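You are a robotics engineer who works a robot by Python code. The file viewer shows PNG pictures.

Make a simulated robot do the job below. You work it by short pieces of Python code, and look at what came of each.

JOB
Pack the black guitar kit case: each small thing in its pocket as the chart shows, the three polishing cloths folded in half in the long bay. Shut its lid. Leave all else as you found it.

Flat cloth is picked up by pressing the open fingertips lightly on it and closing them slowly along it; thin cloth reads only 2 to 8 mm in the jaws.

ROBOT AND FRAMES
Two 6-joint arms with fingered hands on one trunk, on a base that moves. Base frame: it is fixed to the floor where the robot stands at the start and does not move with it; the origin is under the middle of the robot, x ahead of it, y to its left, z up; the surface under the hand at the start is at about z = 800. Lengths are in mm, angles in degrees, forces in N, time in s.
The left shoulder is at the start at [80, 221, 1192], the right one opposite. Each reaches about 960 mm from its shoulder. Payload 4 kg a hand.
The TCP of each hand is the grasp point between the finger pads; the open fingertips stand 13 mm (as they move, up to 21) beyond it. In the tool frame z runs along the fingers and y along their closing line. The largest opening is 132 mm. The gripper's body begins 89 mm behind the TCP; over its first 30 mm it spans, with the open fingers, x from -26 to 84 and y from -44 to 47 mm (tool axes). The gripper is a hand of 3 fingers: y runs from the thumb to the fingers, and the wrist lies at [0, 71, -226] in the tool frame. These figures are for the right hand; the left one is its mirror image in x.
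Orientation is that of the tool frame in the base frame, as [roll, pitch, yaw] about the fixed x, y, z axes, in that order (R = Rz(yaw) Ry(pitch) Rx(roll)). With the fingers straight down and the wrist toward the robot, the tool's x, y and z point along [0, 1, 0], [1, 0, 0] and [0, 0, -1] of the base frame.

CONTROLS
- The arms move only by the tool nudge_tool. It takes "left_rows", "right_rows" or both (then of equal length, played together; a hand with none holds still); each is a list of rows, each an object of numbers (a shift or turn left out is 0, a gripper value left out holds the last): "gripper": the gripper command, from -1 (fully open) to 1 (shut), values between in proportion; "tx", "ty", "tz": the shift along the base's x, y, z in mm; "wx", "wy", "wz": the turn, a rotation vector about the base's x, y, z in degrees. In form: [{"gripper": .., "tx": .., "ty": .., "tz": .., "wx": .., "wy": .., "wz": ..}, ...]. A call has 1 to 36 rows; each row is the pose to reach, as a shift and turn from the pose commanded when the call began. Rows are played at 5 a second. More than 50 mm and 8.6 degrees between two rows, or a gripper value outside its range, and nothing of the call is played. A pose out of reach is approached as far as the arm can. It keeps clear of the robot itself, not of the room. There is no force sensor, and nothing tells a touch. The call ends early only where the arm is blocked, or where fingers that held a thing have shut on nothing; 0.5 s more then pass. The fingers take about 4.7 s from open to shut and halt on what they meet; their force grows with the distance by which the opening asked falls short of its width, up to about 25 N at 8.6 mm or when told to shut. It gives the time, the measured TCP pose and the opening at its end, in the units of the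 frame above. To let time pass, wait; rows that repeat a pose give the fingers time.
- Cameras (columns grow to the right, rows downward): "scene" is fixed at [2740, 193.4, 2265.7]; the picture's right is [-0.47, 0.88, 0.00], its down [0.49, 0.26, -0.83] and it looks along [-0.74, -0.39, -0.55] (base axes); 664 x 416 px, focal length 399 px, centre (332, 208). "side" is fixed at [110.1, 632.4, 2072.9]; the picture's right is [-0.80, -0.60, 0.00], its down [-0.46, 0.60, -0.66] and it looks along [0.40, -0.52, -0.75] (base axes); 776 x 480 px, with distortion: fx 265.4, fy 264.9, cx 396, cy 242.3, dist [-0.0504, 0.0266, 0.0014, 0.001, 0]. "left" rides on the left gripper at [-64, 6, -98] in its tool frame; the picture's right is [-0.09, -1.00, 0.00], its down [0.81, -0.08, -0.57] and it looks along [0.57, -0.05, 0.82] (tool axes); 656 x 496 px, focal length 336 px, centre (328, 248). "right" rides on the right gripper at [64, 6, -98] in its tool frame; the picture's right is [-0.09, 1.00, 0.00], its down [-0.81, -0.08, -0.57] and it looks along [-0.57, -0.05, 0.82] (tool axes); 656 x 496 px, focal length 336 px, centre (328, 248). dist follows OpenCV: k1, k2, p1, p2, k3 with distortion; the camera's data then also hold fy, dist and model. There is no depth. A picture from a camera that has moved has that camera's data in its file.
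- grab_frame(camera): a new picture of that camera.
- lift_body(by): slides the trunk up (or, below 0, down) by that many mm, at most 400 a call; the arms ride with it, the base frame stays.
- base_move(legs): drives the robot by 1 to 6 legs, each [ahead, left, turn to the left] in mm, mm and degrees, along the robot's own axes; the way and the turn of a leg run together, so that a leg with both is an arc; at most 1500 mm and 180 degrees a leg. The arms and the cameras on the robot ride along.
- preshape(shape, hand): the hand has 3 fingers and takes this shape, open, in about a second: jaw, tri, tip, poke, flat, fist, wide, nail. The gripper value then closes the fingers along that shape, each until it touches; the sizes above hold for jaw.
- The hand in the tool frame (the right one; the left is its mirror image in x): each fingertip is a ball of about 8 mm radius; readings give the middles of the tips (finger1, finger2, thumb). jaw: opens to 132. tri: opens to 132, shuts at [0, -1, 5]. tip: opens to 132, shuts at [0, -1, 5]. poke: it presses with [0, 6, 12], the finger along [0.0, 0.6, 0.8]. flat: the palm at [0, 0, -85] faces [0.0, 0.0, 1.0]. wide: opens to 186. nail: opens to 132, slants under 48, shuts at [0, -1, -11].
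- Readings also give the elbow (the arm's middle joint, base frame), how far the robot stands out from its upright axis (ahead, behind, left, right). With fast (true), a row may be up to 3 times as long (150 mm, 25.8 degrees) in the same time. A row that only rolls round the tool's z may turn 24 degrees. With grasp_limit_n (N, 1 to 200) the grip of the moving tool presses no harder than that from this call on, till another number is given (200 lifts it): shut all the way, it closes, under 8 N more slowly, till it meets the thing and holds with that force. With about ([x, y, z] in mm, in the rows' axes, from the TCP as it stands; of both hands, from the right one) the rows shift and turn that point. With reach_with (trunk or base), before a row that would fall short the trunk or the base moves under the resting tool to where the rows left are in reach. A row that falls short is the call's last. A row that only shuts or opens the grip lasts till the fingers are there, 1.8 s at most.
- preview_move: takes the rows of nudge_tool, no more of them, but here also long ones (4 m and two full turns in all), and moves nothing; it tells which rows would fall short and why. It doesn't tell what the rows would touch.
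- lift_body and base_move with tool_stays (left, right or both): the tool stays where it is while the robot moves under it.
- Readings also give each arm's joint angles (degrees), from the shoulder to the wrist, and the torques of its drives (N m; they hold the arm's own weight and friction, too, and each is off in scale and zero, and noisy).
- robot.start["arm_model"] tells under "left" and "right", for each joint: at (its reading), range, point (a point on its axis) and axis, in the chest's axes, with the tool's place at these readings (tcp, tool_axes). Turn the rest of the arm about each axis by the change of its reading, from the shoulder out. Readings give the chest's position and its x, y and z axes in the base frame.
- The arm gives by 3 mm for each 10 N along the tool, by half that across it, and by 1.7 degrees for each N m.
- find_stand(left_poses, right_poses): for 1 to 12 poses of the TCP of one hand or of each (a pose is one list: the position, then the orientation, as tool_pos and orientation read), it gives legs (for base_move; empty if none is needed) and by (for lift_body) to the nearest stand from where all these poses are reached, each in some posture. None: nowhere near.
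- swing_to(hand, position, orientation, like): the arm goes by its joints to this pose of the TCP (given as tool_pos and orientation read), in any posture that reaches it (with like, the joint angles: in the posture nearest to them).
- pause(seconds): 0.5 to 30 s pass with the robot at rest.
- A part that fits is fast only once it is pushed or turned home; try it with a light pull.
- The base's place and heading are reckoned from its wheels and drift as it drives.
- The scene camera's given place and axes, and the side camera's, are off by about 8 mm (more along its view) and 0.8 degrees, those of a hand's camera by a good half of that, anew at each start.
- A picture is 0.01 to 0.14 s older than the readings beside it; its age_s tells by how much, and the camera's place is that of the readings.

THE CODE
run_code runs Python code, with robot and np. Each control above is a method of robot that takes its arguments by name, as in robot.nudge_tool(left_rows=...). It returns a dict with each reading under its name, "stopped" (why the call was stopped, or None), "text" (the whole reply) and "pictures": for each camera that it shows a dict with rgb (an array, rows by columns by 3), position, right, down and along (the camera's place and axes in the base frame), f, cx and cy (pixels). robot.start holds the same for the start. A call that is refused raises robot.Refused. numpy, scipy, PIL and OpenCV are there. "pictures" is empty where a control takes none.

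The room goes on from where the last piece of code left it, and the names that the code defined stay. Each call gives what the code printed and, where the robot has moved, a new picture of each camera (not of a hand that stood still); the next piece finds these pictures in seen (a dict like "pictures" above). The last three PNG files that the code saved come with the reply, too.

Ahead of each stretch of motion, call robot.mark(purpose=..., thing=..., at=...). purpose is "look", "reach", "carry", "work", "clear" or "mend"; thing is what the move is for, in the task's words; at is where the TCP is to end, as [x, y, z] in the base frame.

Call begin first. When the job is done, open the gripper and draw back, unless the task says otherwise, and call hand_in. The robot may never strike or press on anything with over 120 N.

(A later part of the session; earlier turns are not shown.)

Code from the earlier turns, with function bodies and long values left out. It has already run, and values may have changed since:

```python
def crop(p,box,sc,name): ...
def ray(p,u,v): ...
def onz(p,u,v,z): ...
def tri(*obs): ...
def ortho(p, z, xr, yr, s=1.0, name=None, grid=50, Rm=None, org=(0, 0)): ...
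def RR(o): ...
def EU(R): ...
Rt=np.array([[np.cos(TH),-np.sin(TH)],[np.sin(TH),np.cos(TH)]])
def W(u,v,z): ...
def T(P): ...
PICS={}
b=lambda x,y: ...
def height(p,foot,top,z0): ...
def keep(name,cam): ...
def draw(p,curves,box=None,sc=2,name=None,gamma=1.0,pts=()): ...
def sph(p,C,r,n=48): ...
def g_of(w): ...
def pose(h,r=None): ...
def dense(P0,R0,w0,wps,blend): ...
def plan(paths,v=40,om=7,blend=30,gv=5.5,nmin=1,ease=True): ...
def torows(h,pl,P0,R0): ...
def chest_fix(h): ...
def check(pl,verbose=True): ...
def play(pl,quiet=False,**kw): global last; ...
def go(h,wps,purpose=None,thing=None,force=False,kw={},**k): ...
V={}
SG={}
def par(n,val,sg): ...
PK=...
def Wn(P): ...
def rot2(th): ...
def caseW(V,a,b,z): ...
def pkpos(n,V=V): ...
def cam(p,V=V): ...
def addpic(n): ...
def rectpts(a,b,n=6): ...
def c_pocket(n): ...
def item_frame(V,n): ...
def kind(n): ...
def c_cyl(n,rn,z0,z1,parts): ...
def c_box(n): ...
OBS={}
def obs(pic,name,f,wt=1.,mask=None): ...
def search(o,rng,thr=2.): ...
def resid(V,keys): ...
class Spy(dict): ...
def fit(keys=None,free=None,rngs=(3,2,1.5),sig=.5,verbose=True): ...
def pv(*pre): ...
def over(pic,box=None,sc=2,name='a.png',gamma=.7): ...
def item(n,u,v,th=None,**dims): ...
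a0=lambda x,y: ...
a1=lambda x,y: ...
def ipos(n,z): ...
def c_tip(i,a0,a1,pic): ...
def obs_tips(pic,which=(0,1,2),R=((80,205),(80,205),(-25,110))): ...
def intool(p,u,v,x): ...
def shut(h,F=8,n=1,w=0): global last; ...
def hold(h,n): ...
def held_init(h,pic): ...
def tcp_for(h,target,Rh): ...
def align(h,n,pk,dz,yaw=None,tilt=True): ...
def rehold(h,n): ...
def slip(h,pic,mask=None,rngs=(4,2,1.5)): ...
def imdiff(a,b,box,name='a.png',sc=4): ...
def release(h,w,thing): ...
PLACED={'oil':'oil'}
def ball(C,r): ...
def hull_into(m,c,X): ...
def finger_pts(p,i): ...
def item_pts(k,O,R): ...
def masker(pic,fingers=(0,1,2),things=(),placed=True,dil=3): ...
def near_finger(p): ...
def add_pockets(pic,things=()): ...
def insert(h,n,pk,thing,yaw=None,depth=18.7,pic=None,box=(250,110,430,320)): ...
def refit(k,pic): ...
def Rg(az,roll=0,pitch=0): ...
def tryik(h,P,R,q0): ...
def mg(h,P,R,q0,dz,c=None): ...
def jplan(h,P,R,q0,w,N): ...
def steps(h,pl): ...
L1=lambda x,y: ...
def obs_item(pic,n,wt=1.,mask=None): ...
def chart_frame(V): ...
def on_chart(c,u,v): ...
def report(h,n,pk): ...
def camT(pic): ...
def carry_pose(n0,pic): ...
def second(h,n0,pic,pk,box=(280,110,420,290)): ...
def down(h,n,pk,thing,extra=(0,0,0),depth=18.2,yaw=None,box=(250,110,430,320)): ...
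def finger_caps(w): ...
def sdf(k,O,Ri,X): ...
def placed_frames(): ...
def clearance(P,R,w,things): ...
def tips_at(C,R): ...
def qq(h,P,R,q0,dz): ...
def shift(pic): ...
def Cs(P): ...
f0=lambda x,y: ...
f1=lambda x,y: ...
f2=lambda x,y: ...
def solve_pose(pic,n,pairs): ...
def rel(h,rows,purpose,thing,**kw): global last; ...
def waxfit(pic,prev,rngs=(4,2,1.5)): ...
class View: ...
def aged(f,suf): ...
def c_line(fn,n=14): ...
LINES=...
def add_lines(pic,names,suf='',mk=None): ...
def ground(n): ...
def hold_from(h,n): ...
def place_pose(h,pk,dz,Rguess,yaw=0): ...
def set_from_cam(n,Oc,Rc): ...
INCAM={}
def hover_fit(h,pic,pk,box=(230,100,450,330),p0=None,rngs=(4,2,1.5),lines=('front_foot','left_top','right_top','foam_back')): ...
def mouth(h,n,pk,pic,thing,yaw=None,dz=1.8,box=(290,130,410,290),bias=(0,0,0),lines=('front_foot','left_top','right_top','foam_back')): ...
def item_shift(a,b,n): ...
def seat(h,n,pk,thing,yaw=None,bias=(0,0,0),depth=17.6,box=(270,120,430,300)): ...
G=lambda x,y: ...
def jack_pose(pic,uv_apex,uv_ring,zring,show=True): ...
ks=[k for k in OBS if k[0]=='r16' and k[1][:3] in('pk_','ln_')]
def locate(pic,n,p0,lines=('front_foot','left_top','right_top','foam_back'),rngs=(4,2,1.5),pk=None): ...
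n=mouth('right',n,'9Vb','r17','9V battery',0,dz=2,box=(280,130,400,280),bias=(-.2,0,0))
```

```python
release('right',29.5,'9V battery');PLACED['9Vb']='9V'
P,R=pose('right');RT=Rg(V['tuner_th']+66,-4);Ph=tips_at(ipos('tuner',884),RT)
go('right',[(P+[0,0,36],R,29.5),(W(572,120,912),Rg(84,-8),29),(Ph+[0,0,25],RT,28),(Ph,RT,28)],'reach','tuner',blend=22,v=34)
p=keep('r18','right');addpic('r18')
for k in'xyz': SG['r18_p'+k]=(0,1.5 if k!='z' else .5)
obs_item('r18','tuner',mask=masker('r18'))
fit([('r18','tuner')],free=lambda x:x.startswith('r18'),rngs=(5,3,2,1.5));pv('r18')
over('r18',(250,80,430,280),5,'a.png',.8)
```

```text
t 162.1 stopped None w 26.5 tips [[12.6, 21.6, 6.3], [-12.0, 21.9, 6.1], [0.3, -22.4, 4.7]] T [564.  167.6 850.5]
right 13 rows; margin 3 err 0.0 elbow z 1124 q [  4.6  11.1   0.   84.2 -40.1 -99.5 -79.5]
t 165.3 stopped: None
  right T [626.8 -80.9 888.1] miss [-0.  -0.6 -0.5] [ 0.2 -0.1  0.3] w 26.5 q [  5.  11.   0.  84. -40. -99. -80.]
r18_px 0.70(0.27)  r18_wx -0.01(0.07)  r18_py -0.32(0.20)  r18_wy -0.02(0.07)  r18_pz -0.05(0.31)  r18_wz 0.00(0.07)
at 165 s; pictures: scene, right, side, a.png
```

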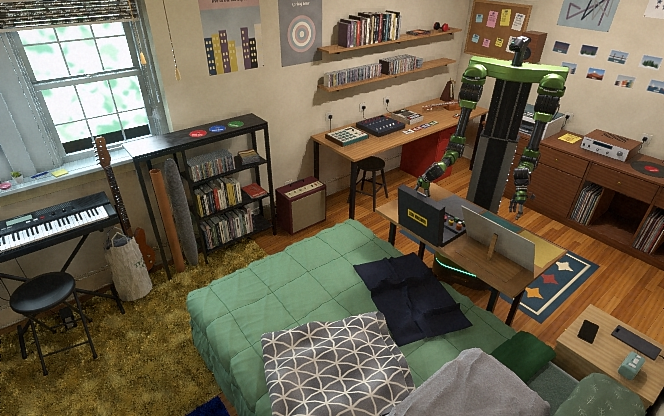

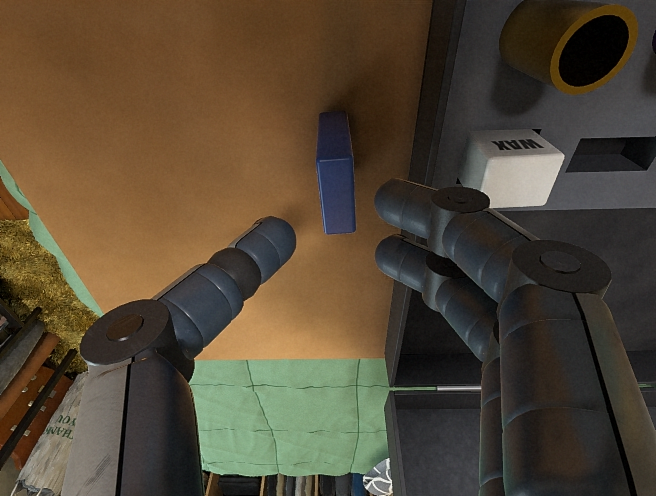

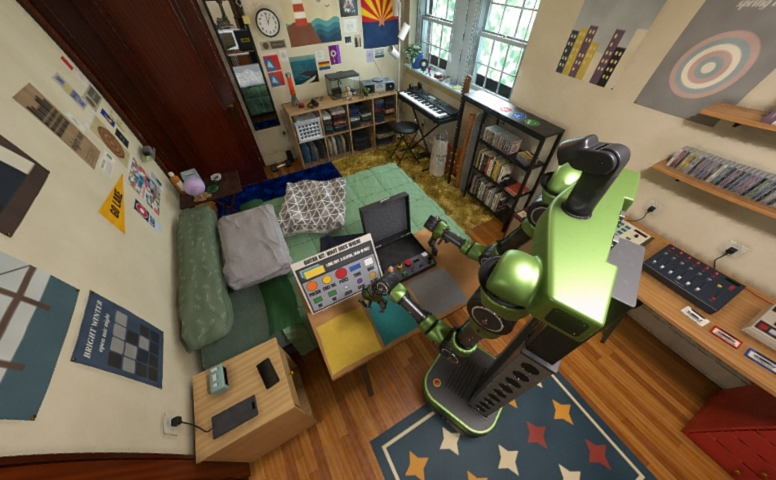

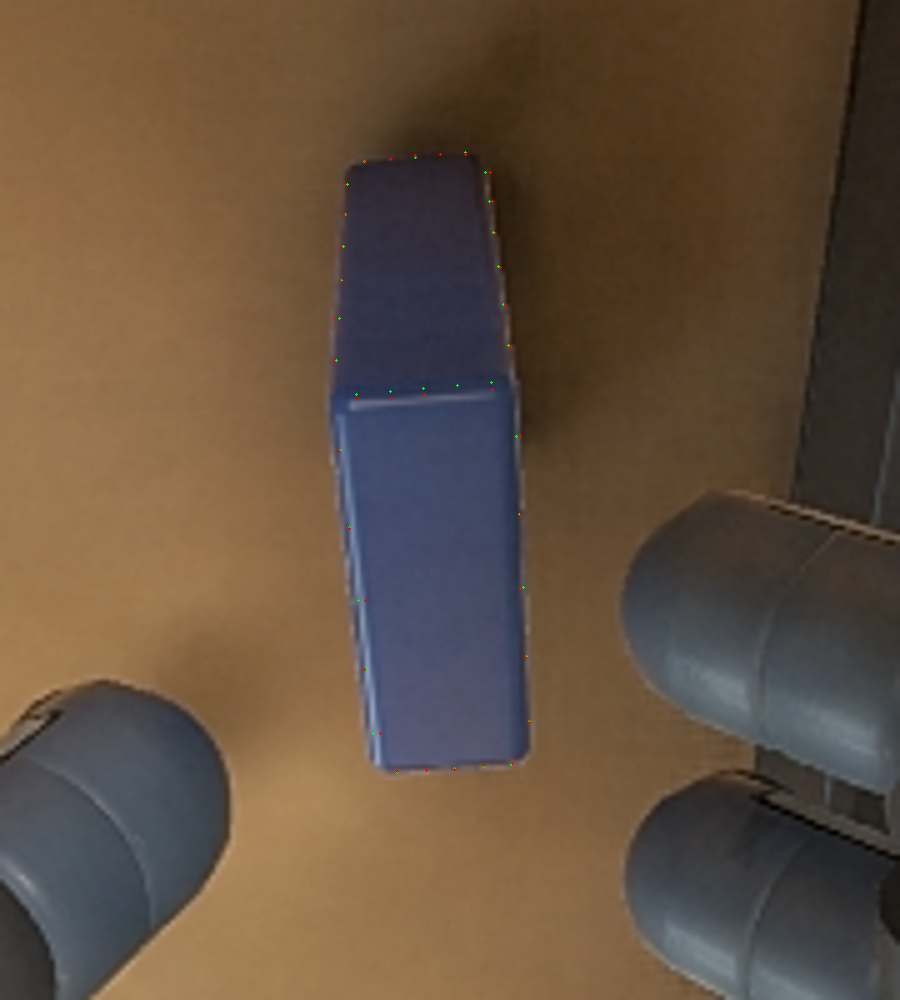

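```python
go('right',[(tips_at(ipos('tuner',V['zt']+46),RT)+.3*RT[:,1]-shift('r18'),RT,23)],'reach','tuner',v=12)
shut('right',7);keep('r19','right');addpic('r19');hold('right','tuner')
for k in'xyz': par('r19_p'+k,V['r18_p'+k],.1)
n=held_init('right','r19');SG[n+'_dz']=(V[n+'_dz'],2)
obs_item('r19',n,mask=masker('r19',fingers=(0,),placed=False,dil=1))
fit([('r19',n)],free=lambda x:'@r19' in x,rngs=(6,4,3,1.5));pv(n)
over('r19',(260,110,420,320),4,'b.png',.7)
ground(n);hold_from('right',n)
if abs(V[n+'_ax'])<6 and abs(V[n+'_ay'])<6:
    tg,R1=place_pose('right','tuner',14,Rg(157.4,-4),90);tg=tg-.8*shift('r17');print(EU(R1),clearance(tg-[0,0,32],R1,23,placed_frames()))
    P,R=pose('right')
    go('right',[(P+[0,0,80],Rg(85,-4)),(tg+[0,0,42],R1),(tg,R1)],'carry','tuner',blend=16,v=30,om=7.5)
    keep('r20','right')
```

```text
right 5 rows; margin 16 err 0.0 elbow z 1124 q [  4.4  11.6   0.   77.6 -39.7 -95.  -75.4]
t 166.6 stopped: None
  right T [626.  -79.7 852.5] miss [ 0.4  0.3 -0. ] [ 0.3  0.1 -0.2] w 24.0 q [  4.  12.   0.  77. -39. -95. -75.]
t 167.9 stopped None w 12.2 tips [[12.1, 14.1, 5.7], [-12.6, 13.3, 5.9], [0.1, -13.9, 3.9]] T [626.  -79.6 852.5]
tuner@r19_u 627.92(0.18)  tuner@r19_v -81.44(0.25)  tuner@r19_dz 0.26(0.26)  tuner@r19_ax -1.88(0.26)  tuner@r19_ay -0.06(0.15)  tuner@r19_th 4.87(0.37)
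slid along the ray by [ 0.  0. -0.]
[ 177.9    3.7 -112.5] {'ears': [12.7, 9.3, 55.5], 'slide': [23.5, 45.6, 69.9], 'wax': [17.9, 41.6, 30.1]}
right 16 rows; margin 18 err 0.0 elbow z 1117 q [  -3.7    7.4    0.    89.7  -15.   -61.1 -149.4]
t 171.5 stopped: None
  right T [620.1  53.  891.4] miss [ 0.3 -0.3  0.7] [ 0.4 -0.  -0. ] w 11.8 q [  -4.    7.    0.   90.  -14.  -61. -150.]
at 172 s; pictures: scene, right, side, b.png
```

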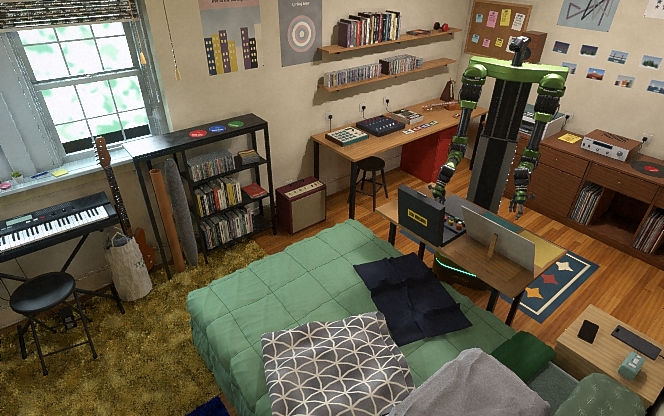

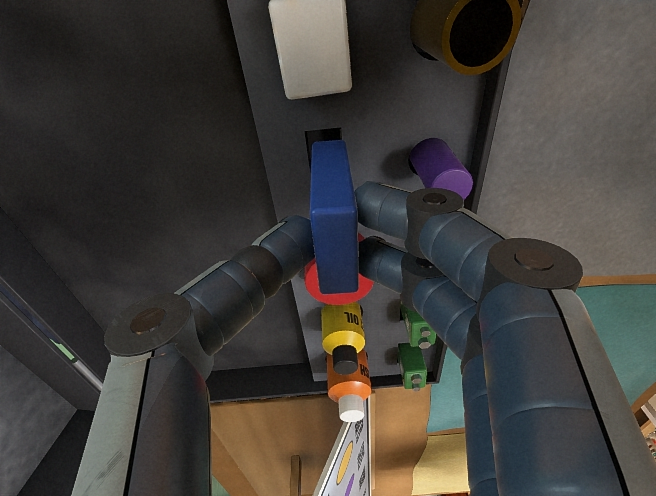

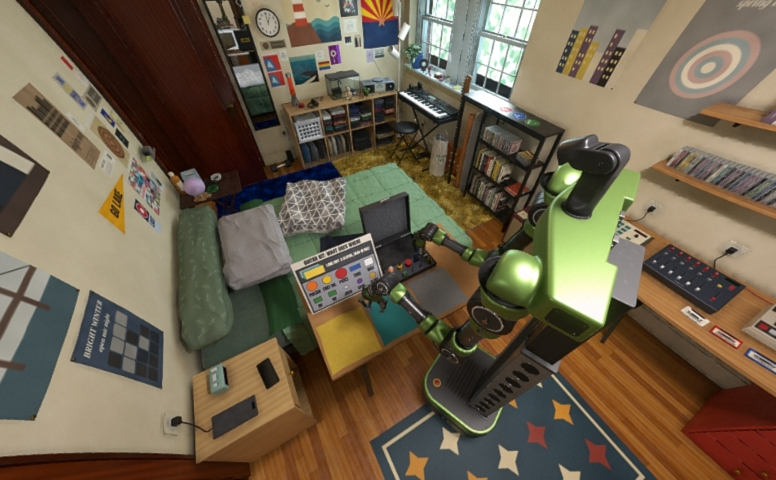

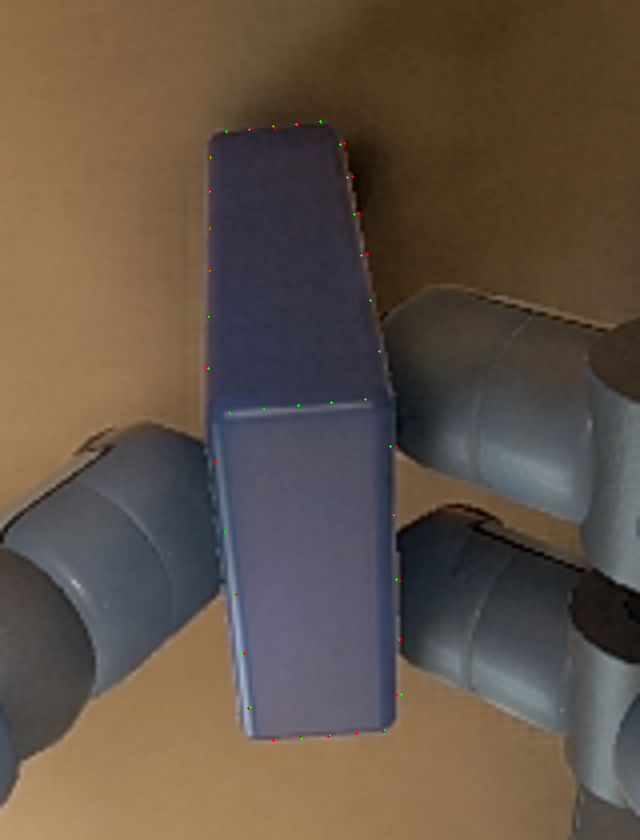

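```python
par('in_a',-48,1)
LINES['front_top']=lambda V:((V['out_a'],-140,V['rim_z']),(V['out_a'],140,V['rim_z']))
LINES['foam_back']=lambda V:((V['foam_a'],-140,V['cz']),(V['foam_a'],135,V['cz']))
def add_pockets(pic,things=(),dil=2):
    mk=masker(pic,things=things,dil=dil);c=cam(PICS[pic])
    for m in PK:
        if m in PLACED: continue
        obs(pic,'pk_'+m,c_pocket(m),mask=mk)
def rectpts(a,b,n=6):
    t=np.linspace(-.9,.9,n);o=np.ones(n)
    return np.r_[np.c_[a*o,b*t],np.c_[-a*t,b*o],np.c_[-a*o,-b*t],np.c_[a*t,-b*o]], np.repeat([[0,1],[-1,0],[0,-1],[1,0]],n,0)
n=hover_fit('right','r20','tuner',(200,0,520,400),'r17',lines=('front_top','left_top','foam_back'))
```

```text
in-hand change [0.1 0.4 0.4] sd [0.22, 0.19, 0.28, 0.25, 0.17, 0.33]
foot-pocket [-1.6 -2.1 15.2] axis(T) [ 0.9  0.3 57.3] yaw -0.9 pic shift [-1.7  2.8  0.7]
pic sd [0.33, 0.29, 0.32]
at 172 s; pictures: a.png
```

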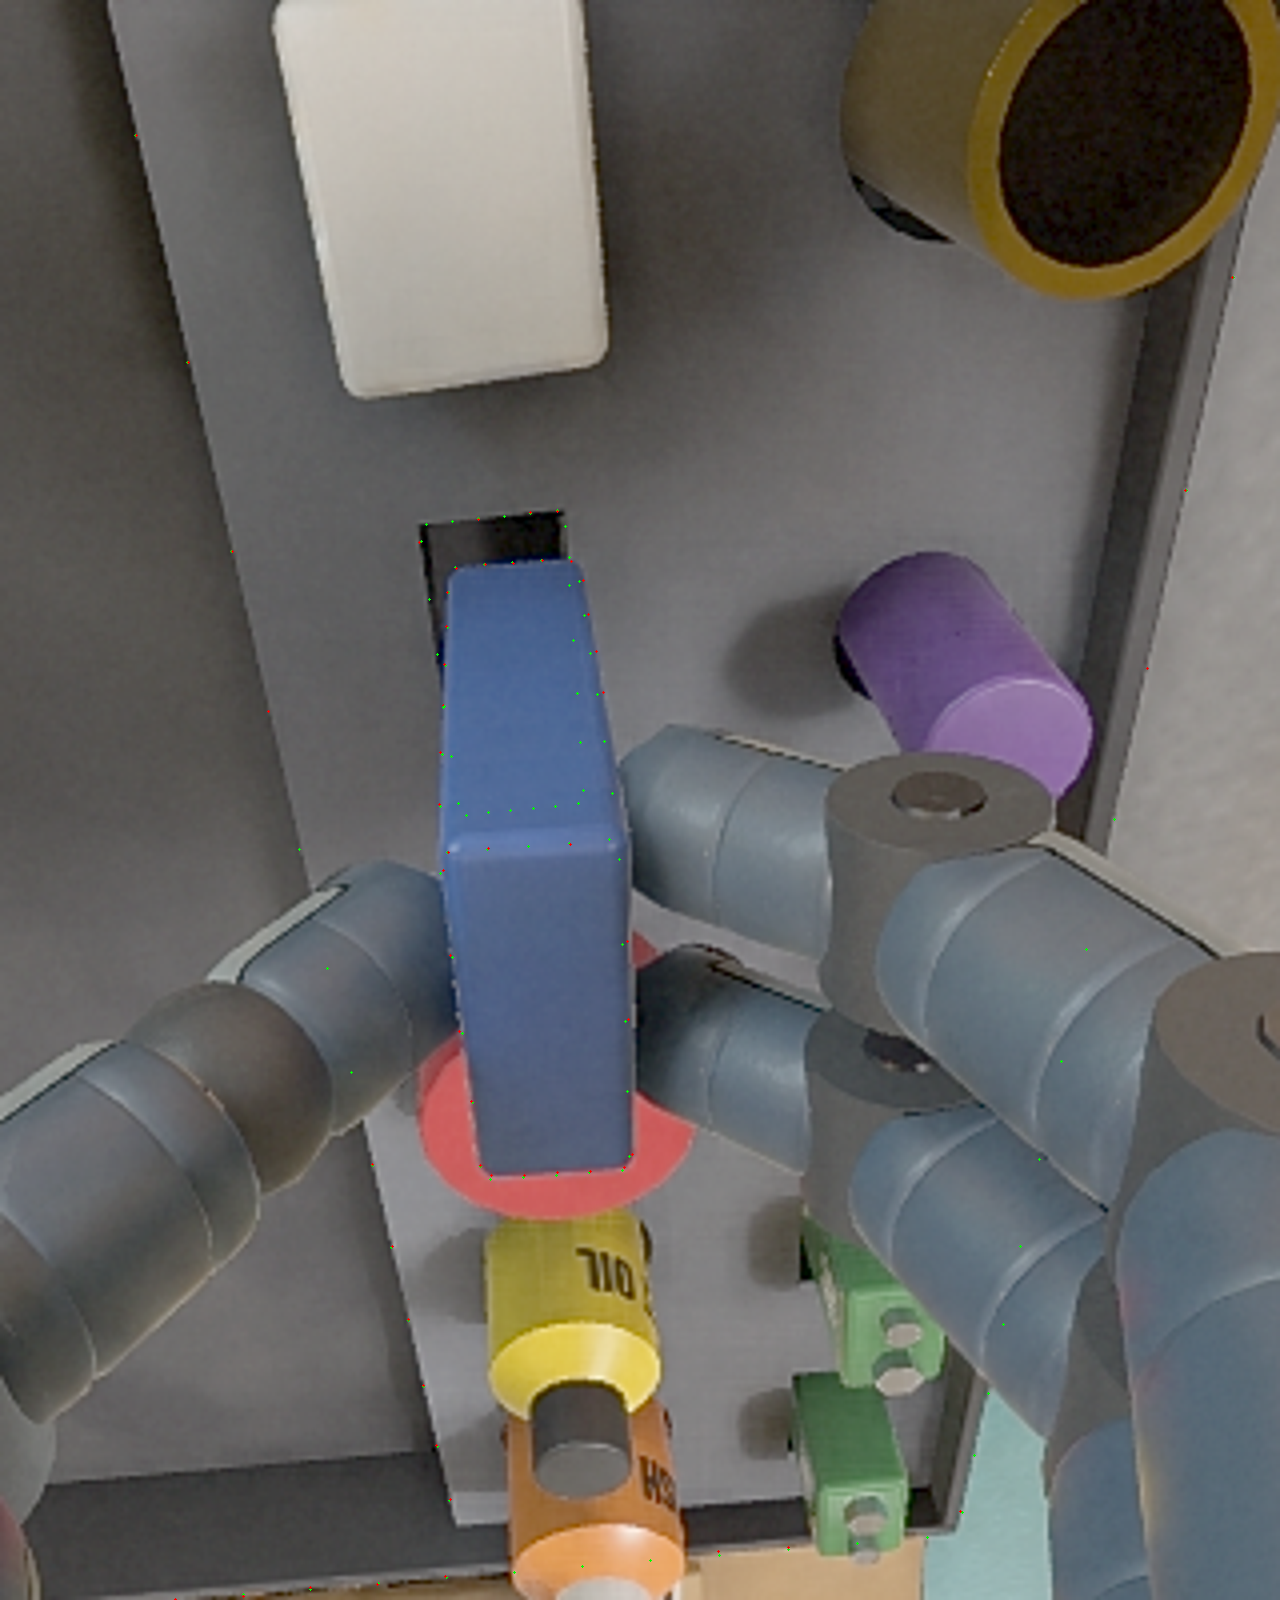

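```python
n=mouth('right',n,'tuner','r21','tuner',90,dz=2,box=(280,120,400,300),lines=('front_top','left_top','foam_back'))
```

```text
right 4 rows; margin 22 err 0.0 elbow z 1118 q [  -3.6    7.1    0.    87.8  -14.6  -57.7 -149.7]
t 172.6 stopped: None
  right T [620.   54.6 878.4] miss [-1.   0.1  0.2] [-0.1  0.1 -0.2] w 11.8 q [  -4.    7.    0.   88.  -15.  -58. -149.]
foot-pocket [-0.7 -0.2  1.9] axis(T) [ 0.1  0.1 57.3] yaw -0.3 pic shift [-1.4  3.   0.4]
at 173 s; pictures: scene, right, side, a.png
```

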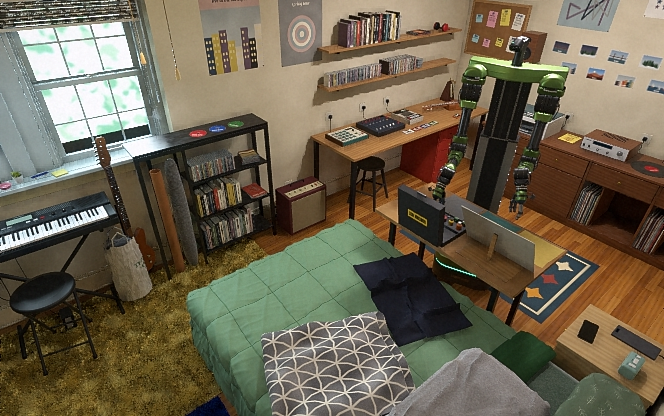

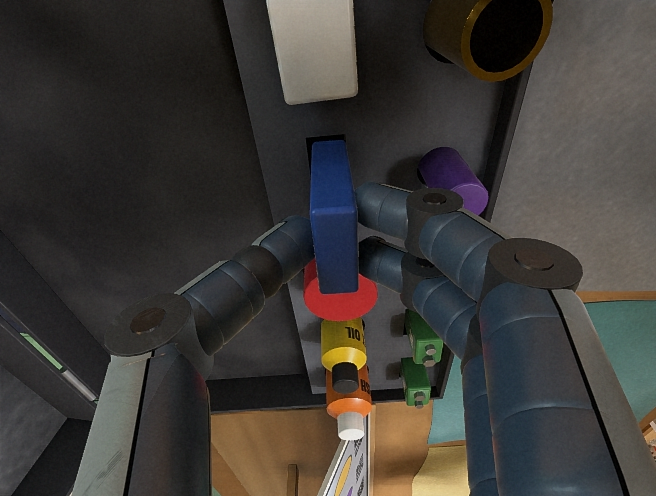

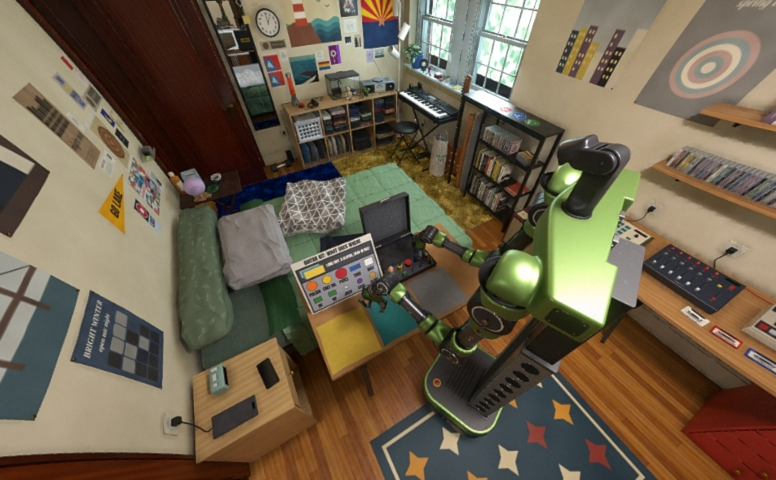

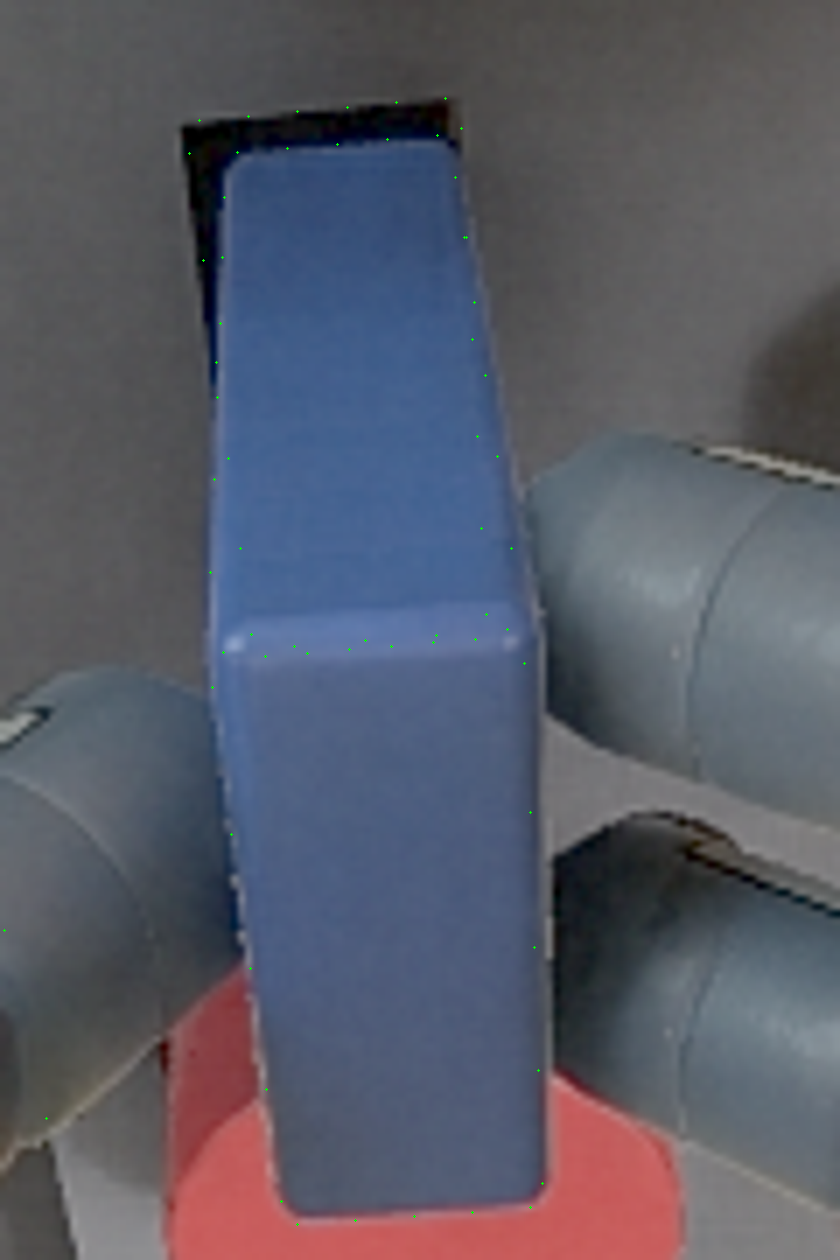

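```python
ok=seat('right',n,'tuner','tuner',yaw=90,bias=(.2,0,0),depth=17.6)
```

```text
t 173.5 stopped: None
  right T [620.9  55.  872.3] miss [ 0.1  0.2 -0.2] [0. 0. 0.] w 11.8 q [  -4.    7.    0.   87.  -15.  -57. -149.]
in-hand picture shift [0 0] 0.99 short by -0.2
t 174.6 None moved [  0.4   0.5 -13.3] T [621.3  55.5 859. ] w 11.8
in-hand picture shift (array([0, 1]), 0.9475230574607849)
at 175 s; pictures: scene, right, side, a.png
```

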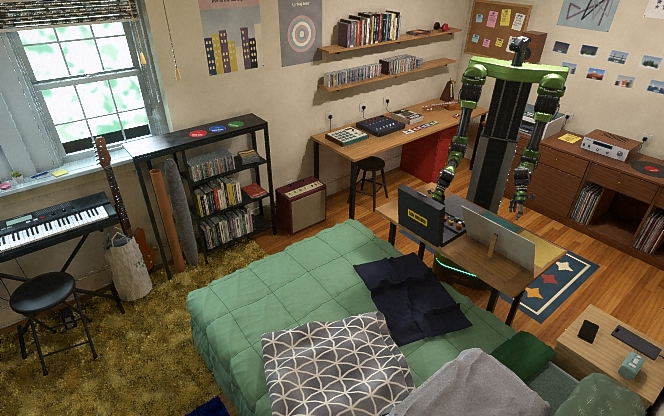

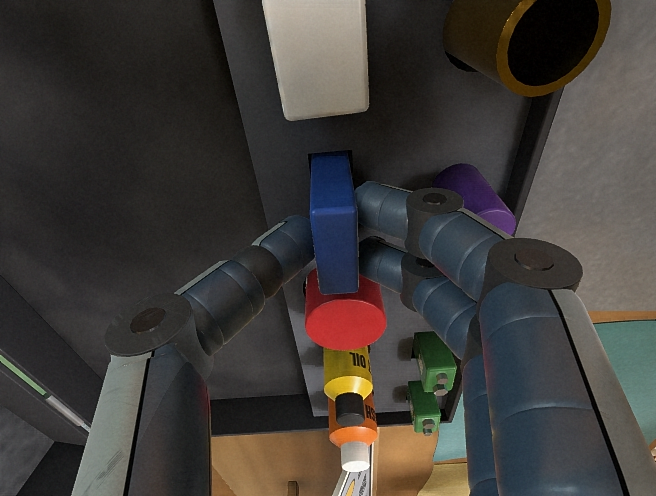

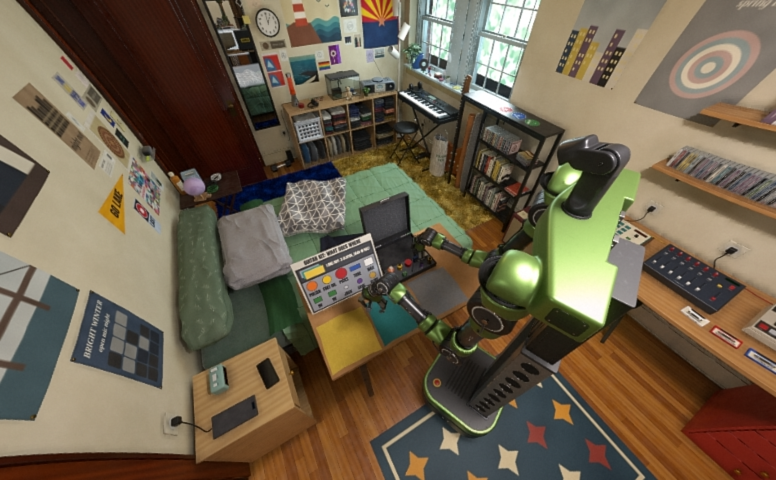

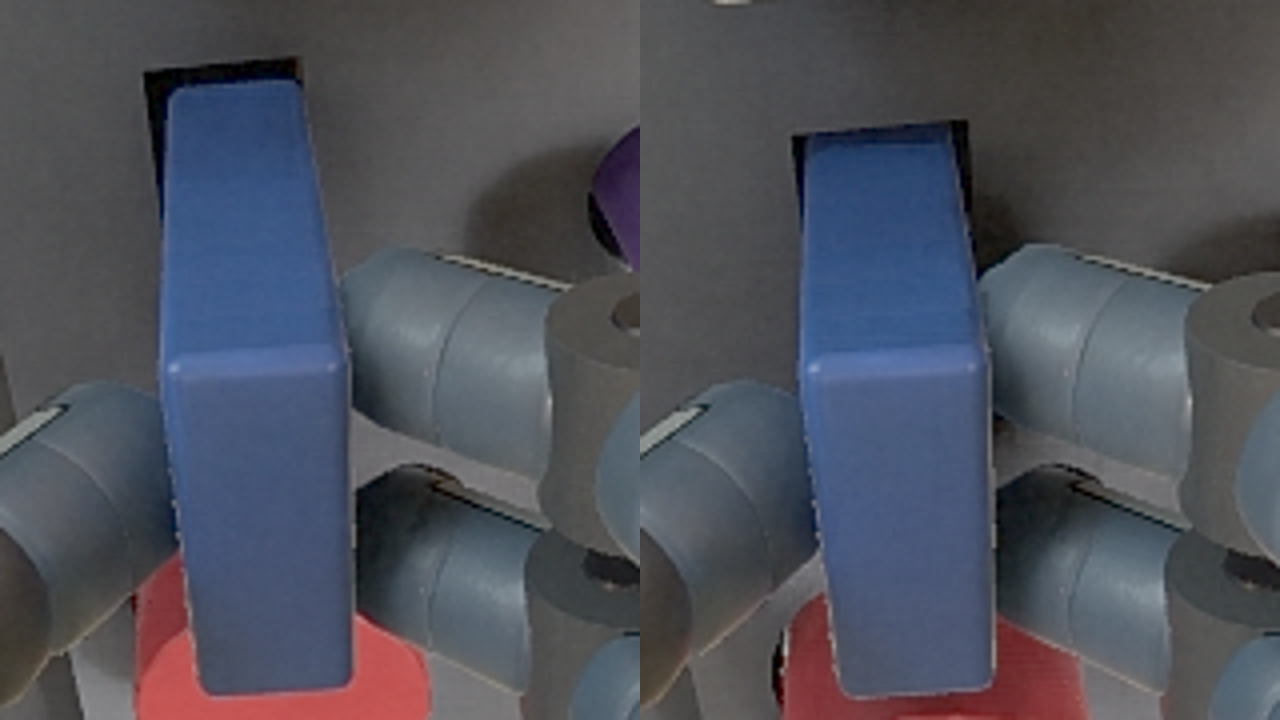

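```python
release('right',23,'tuner');PLACED['tuner']='tuner'
s2=keep('s2','side');sc2=keep('sc2','scene')
crop(s2,(290,280,540,460),5,'a.png')
crop(sc2,(370,170,590,330),5,'b.png')
ims=[]
for k in('r0','l14','l1','r20'):
    c=cam(PICS[k]);ims.append(k)
# mosaic of the cloths from hand pictures and the side camera
im=ortho(s2,V['zt']+1,(240,600),(-120,740),1.7,'c.png',grid=40,Rm=Rt)
```

```text
t 175.7 stopped None w 22.2 tips [[11.8, 18.9, 5.1], [-11.7, 18.9, 5.9], [-0.3, -19.6, 4.9]] T [621.4  55.2 858.7]
at 176 s; pictures: scene, right, side, a.png, b.png, c.png
```

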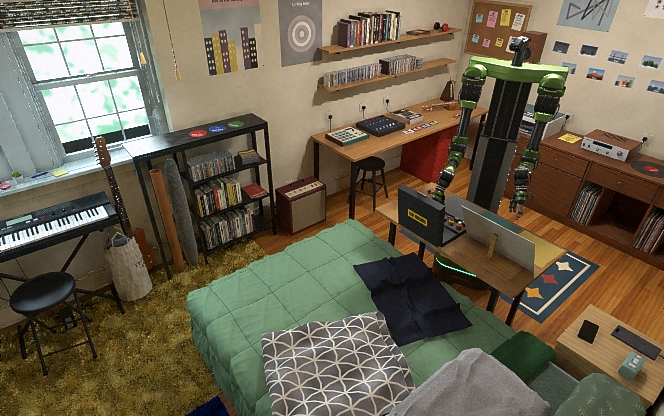

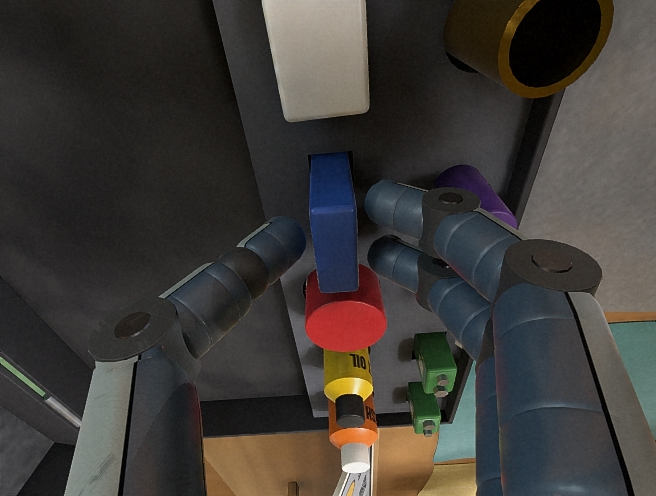

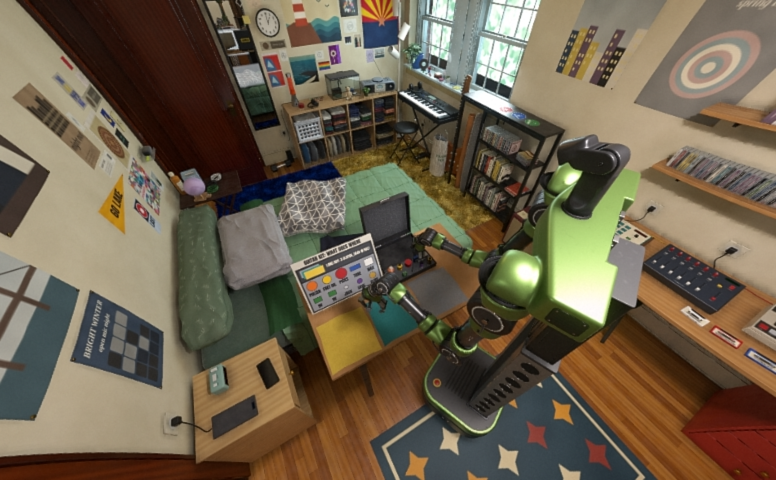

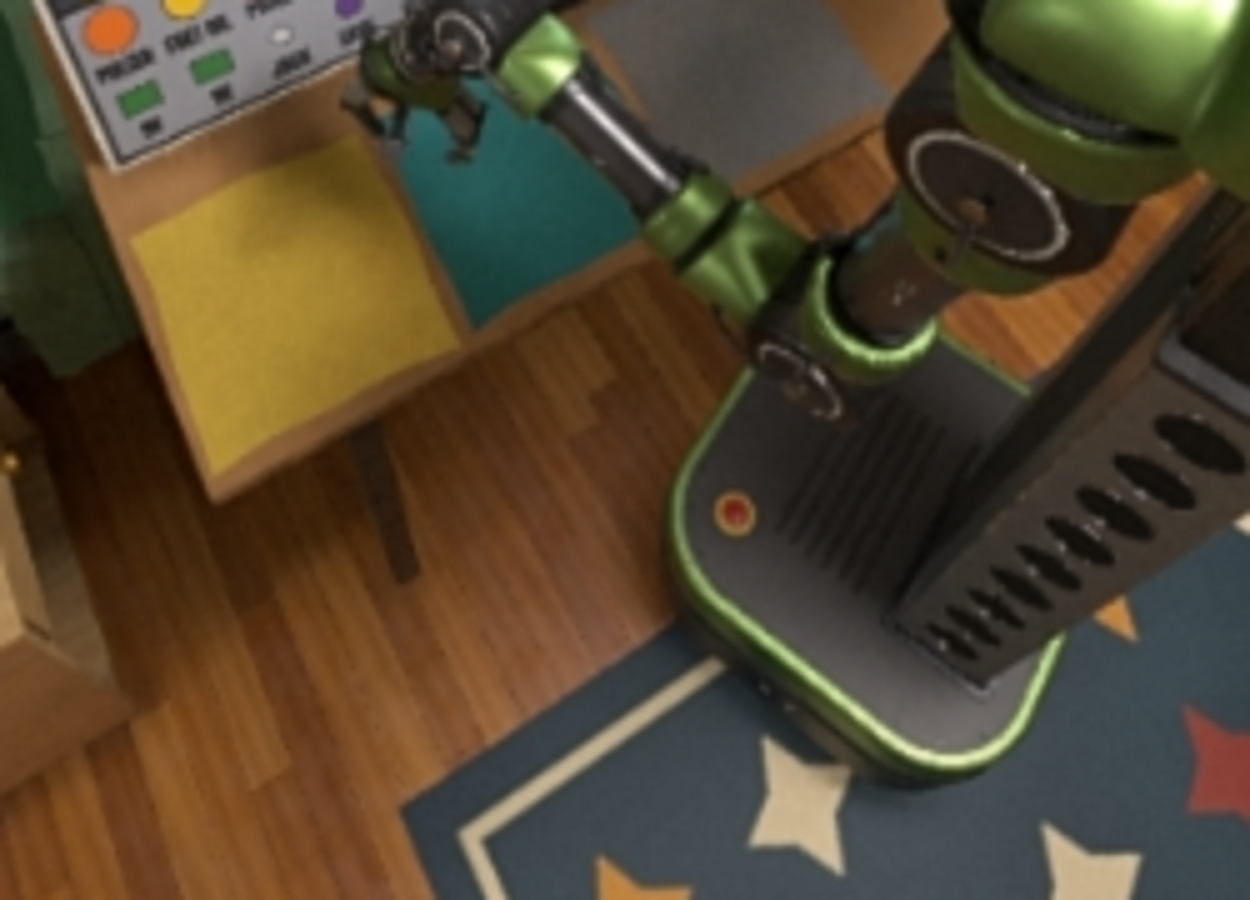

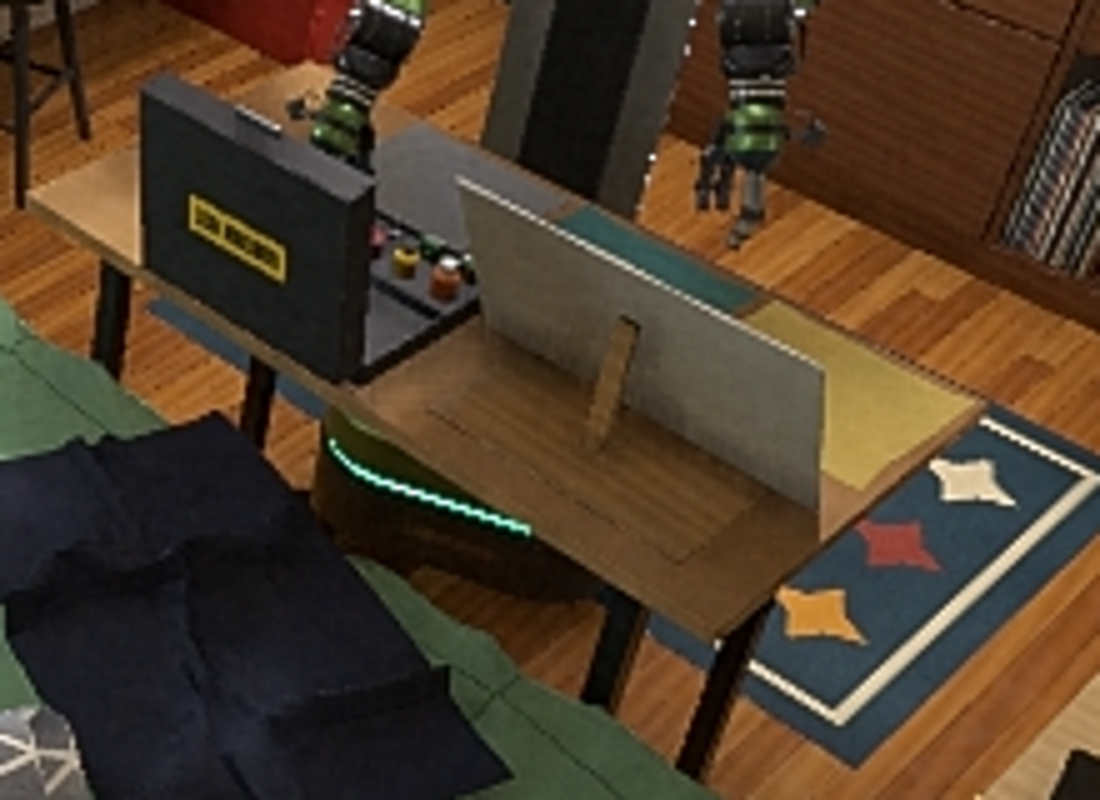

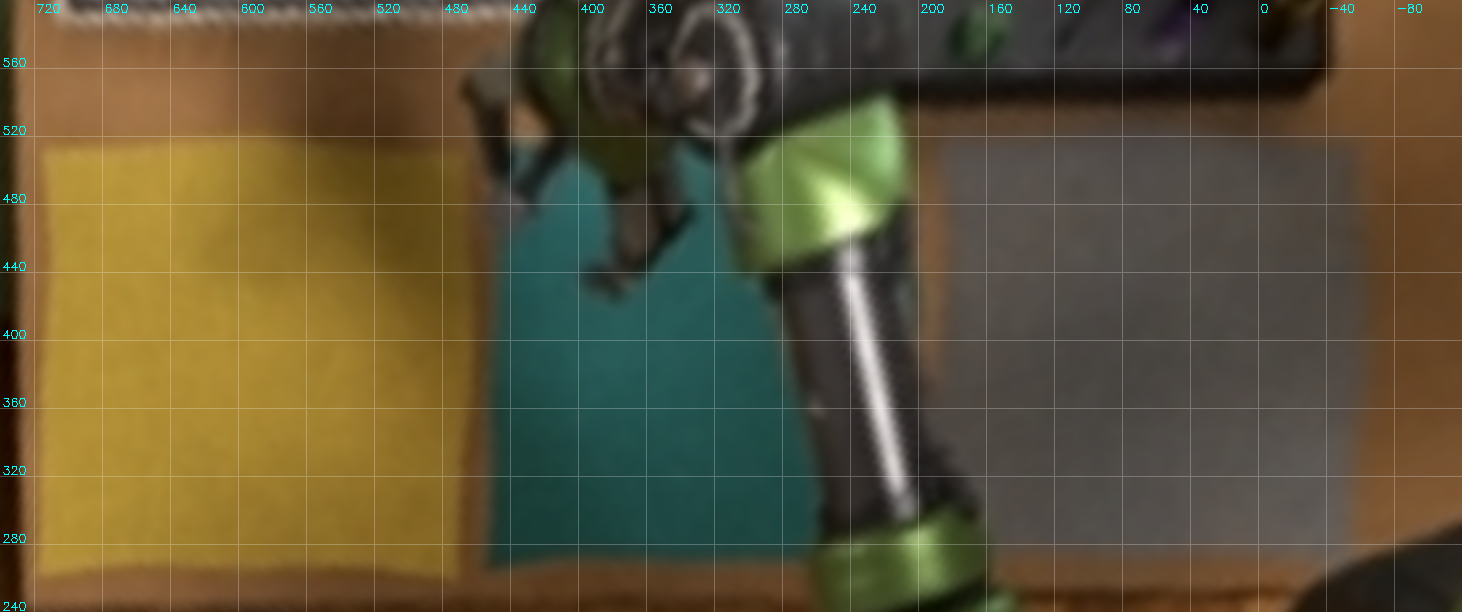

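```python
Aq=lambda x,y:(290+x/5-.5,280+y/5-.5)
print('leg foot',T(onz(s2,*Aq(398,583),0)),T(onz(s2,*Aq(420,573),0)))
print('table corner',T(onz(s2,*Aq(212,495),802)),'nightstand',T(onz(s2,*Aq(135,715),0)))
for z in(200,260,320): print('base rim',z,[onz(s2,*Aq(*q),z)[:2].round().tolist() for q in((672,500),(720,410),(800,675),(940,772),(1060,650),(975,360))],'column',onz(s2,*Aq(888,622),z)[:2].round(),onz(s2,*Aq(985,692),z)[:2].round())
# chart's right edge and lid, from the left camera
c14,c18,c24=cam(PICS['l14']),cam(PICS['l18']),cam(PICS['l8'])
c16=cam(PICS['r16']);c17=cam(PICS['r17'])
print('chart corner',T(tri((c14,565,114),(c18,441,206),(c17,560,175))[0]))
for nm,c,q in(('l14',c14,(656,455)),('l18',c18,(454,490)),('r17',c17,(640,420))):
    o,d=ray(c,*q);o=T(o);d=T(d);t=(586+.5*(o[2]-803)-o[0])/(d[0]-.5*d[2]);print(nm,o+t*d)
c=cam(PICS['r7']);print('hinge corner',Cs(onz(c,344,305,836.2)))
draw(PICS['r7'],[],(200,250,520,496),4,'a.png',.5)
draw(PICS['l14'],[],(180,280,560,496),3.5,'b.png',.5);
```

```text
leg foot [273.1 600.2   0. ] [269.7 567.9   0. ]
table corner [248.4 724.1 802. ] nightstand [297.4 971.4   0. ]
base rim 200 [[236.0, 167.0], [247.0, 33.0], [5.0, 238.0], [-174.0, 225.0], [-236.0, 24.0], [-1.0, -236.0]] column [-54. 124.] [-182.  120.]
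base rim 260 [[232.0, 182.0], [242.0, 53.0], [8.0, 251.0], [-165.0, 238.0], [-225.0, 44.0], [2.0, -208.0]] column [-49. 140.] [-172.  136.]
base rim 320 [[228.0, 197.0], [238.0, 72.0], [12.0, 263.0], [-156.0, 251.0], [-214.0, 63.0], [6.0, -180.0]] column [-43. 156.] [-163.  153.]
chart corner [592.1 283.6 807.6]
l14 [671.6 276.7 974.2]
l18 [649.1 279.7 929.2]
r17 [639.5 282.5 910.1]
hinge corner [ 227.5 -150.   836.2]
at 176 s; pictures: a.png, b.png
```

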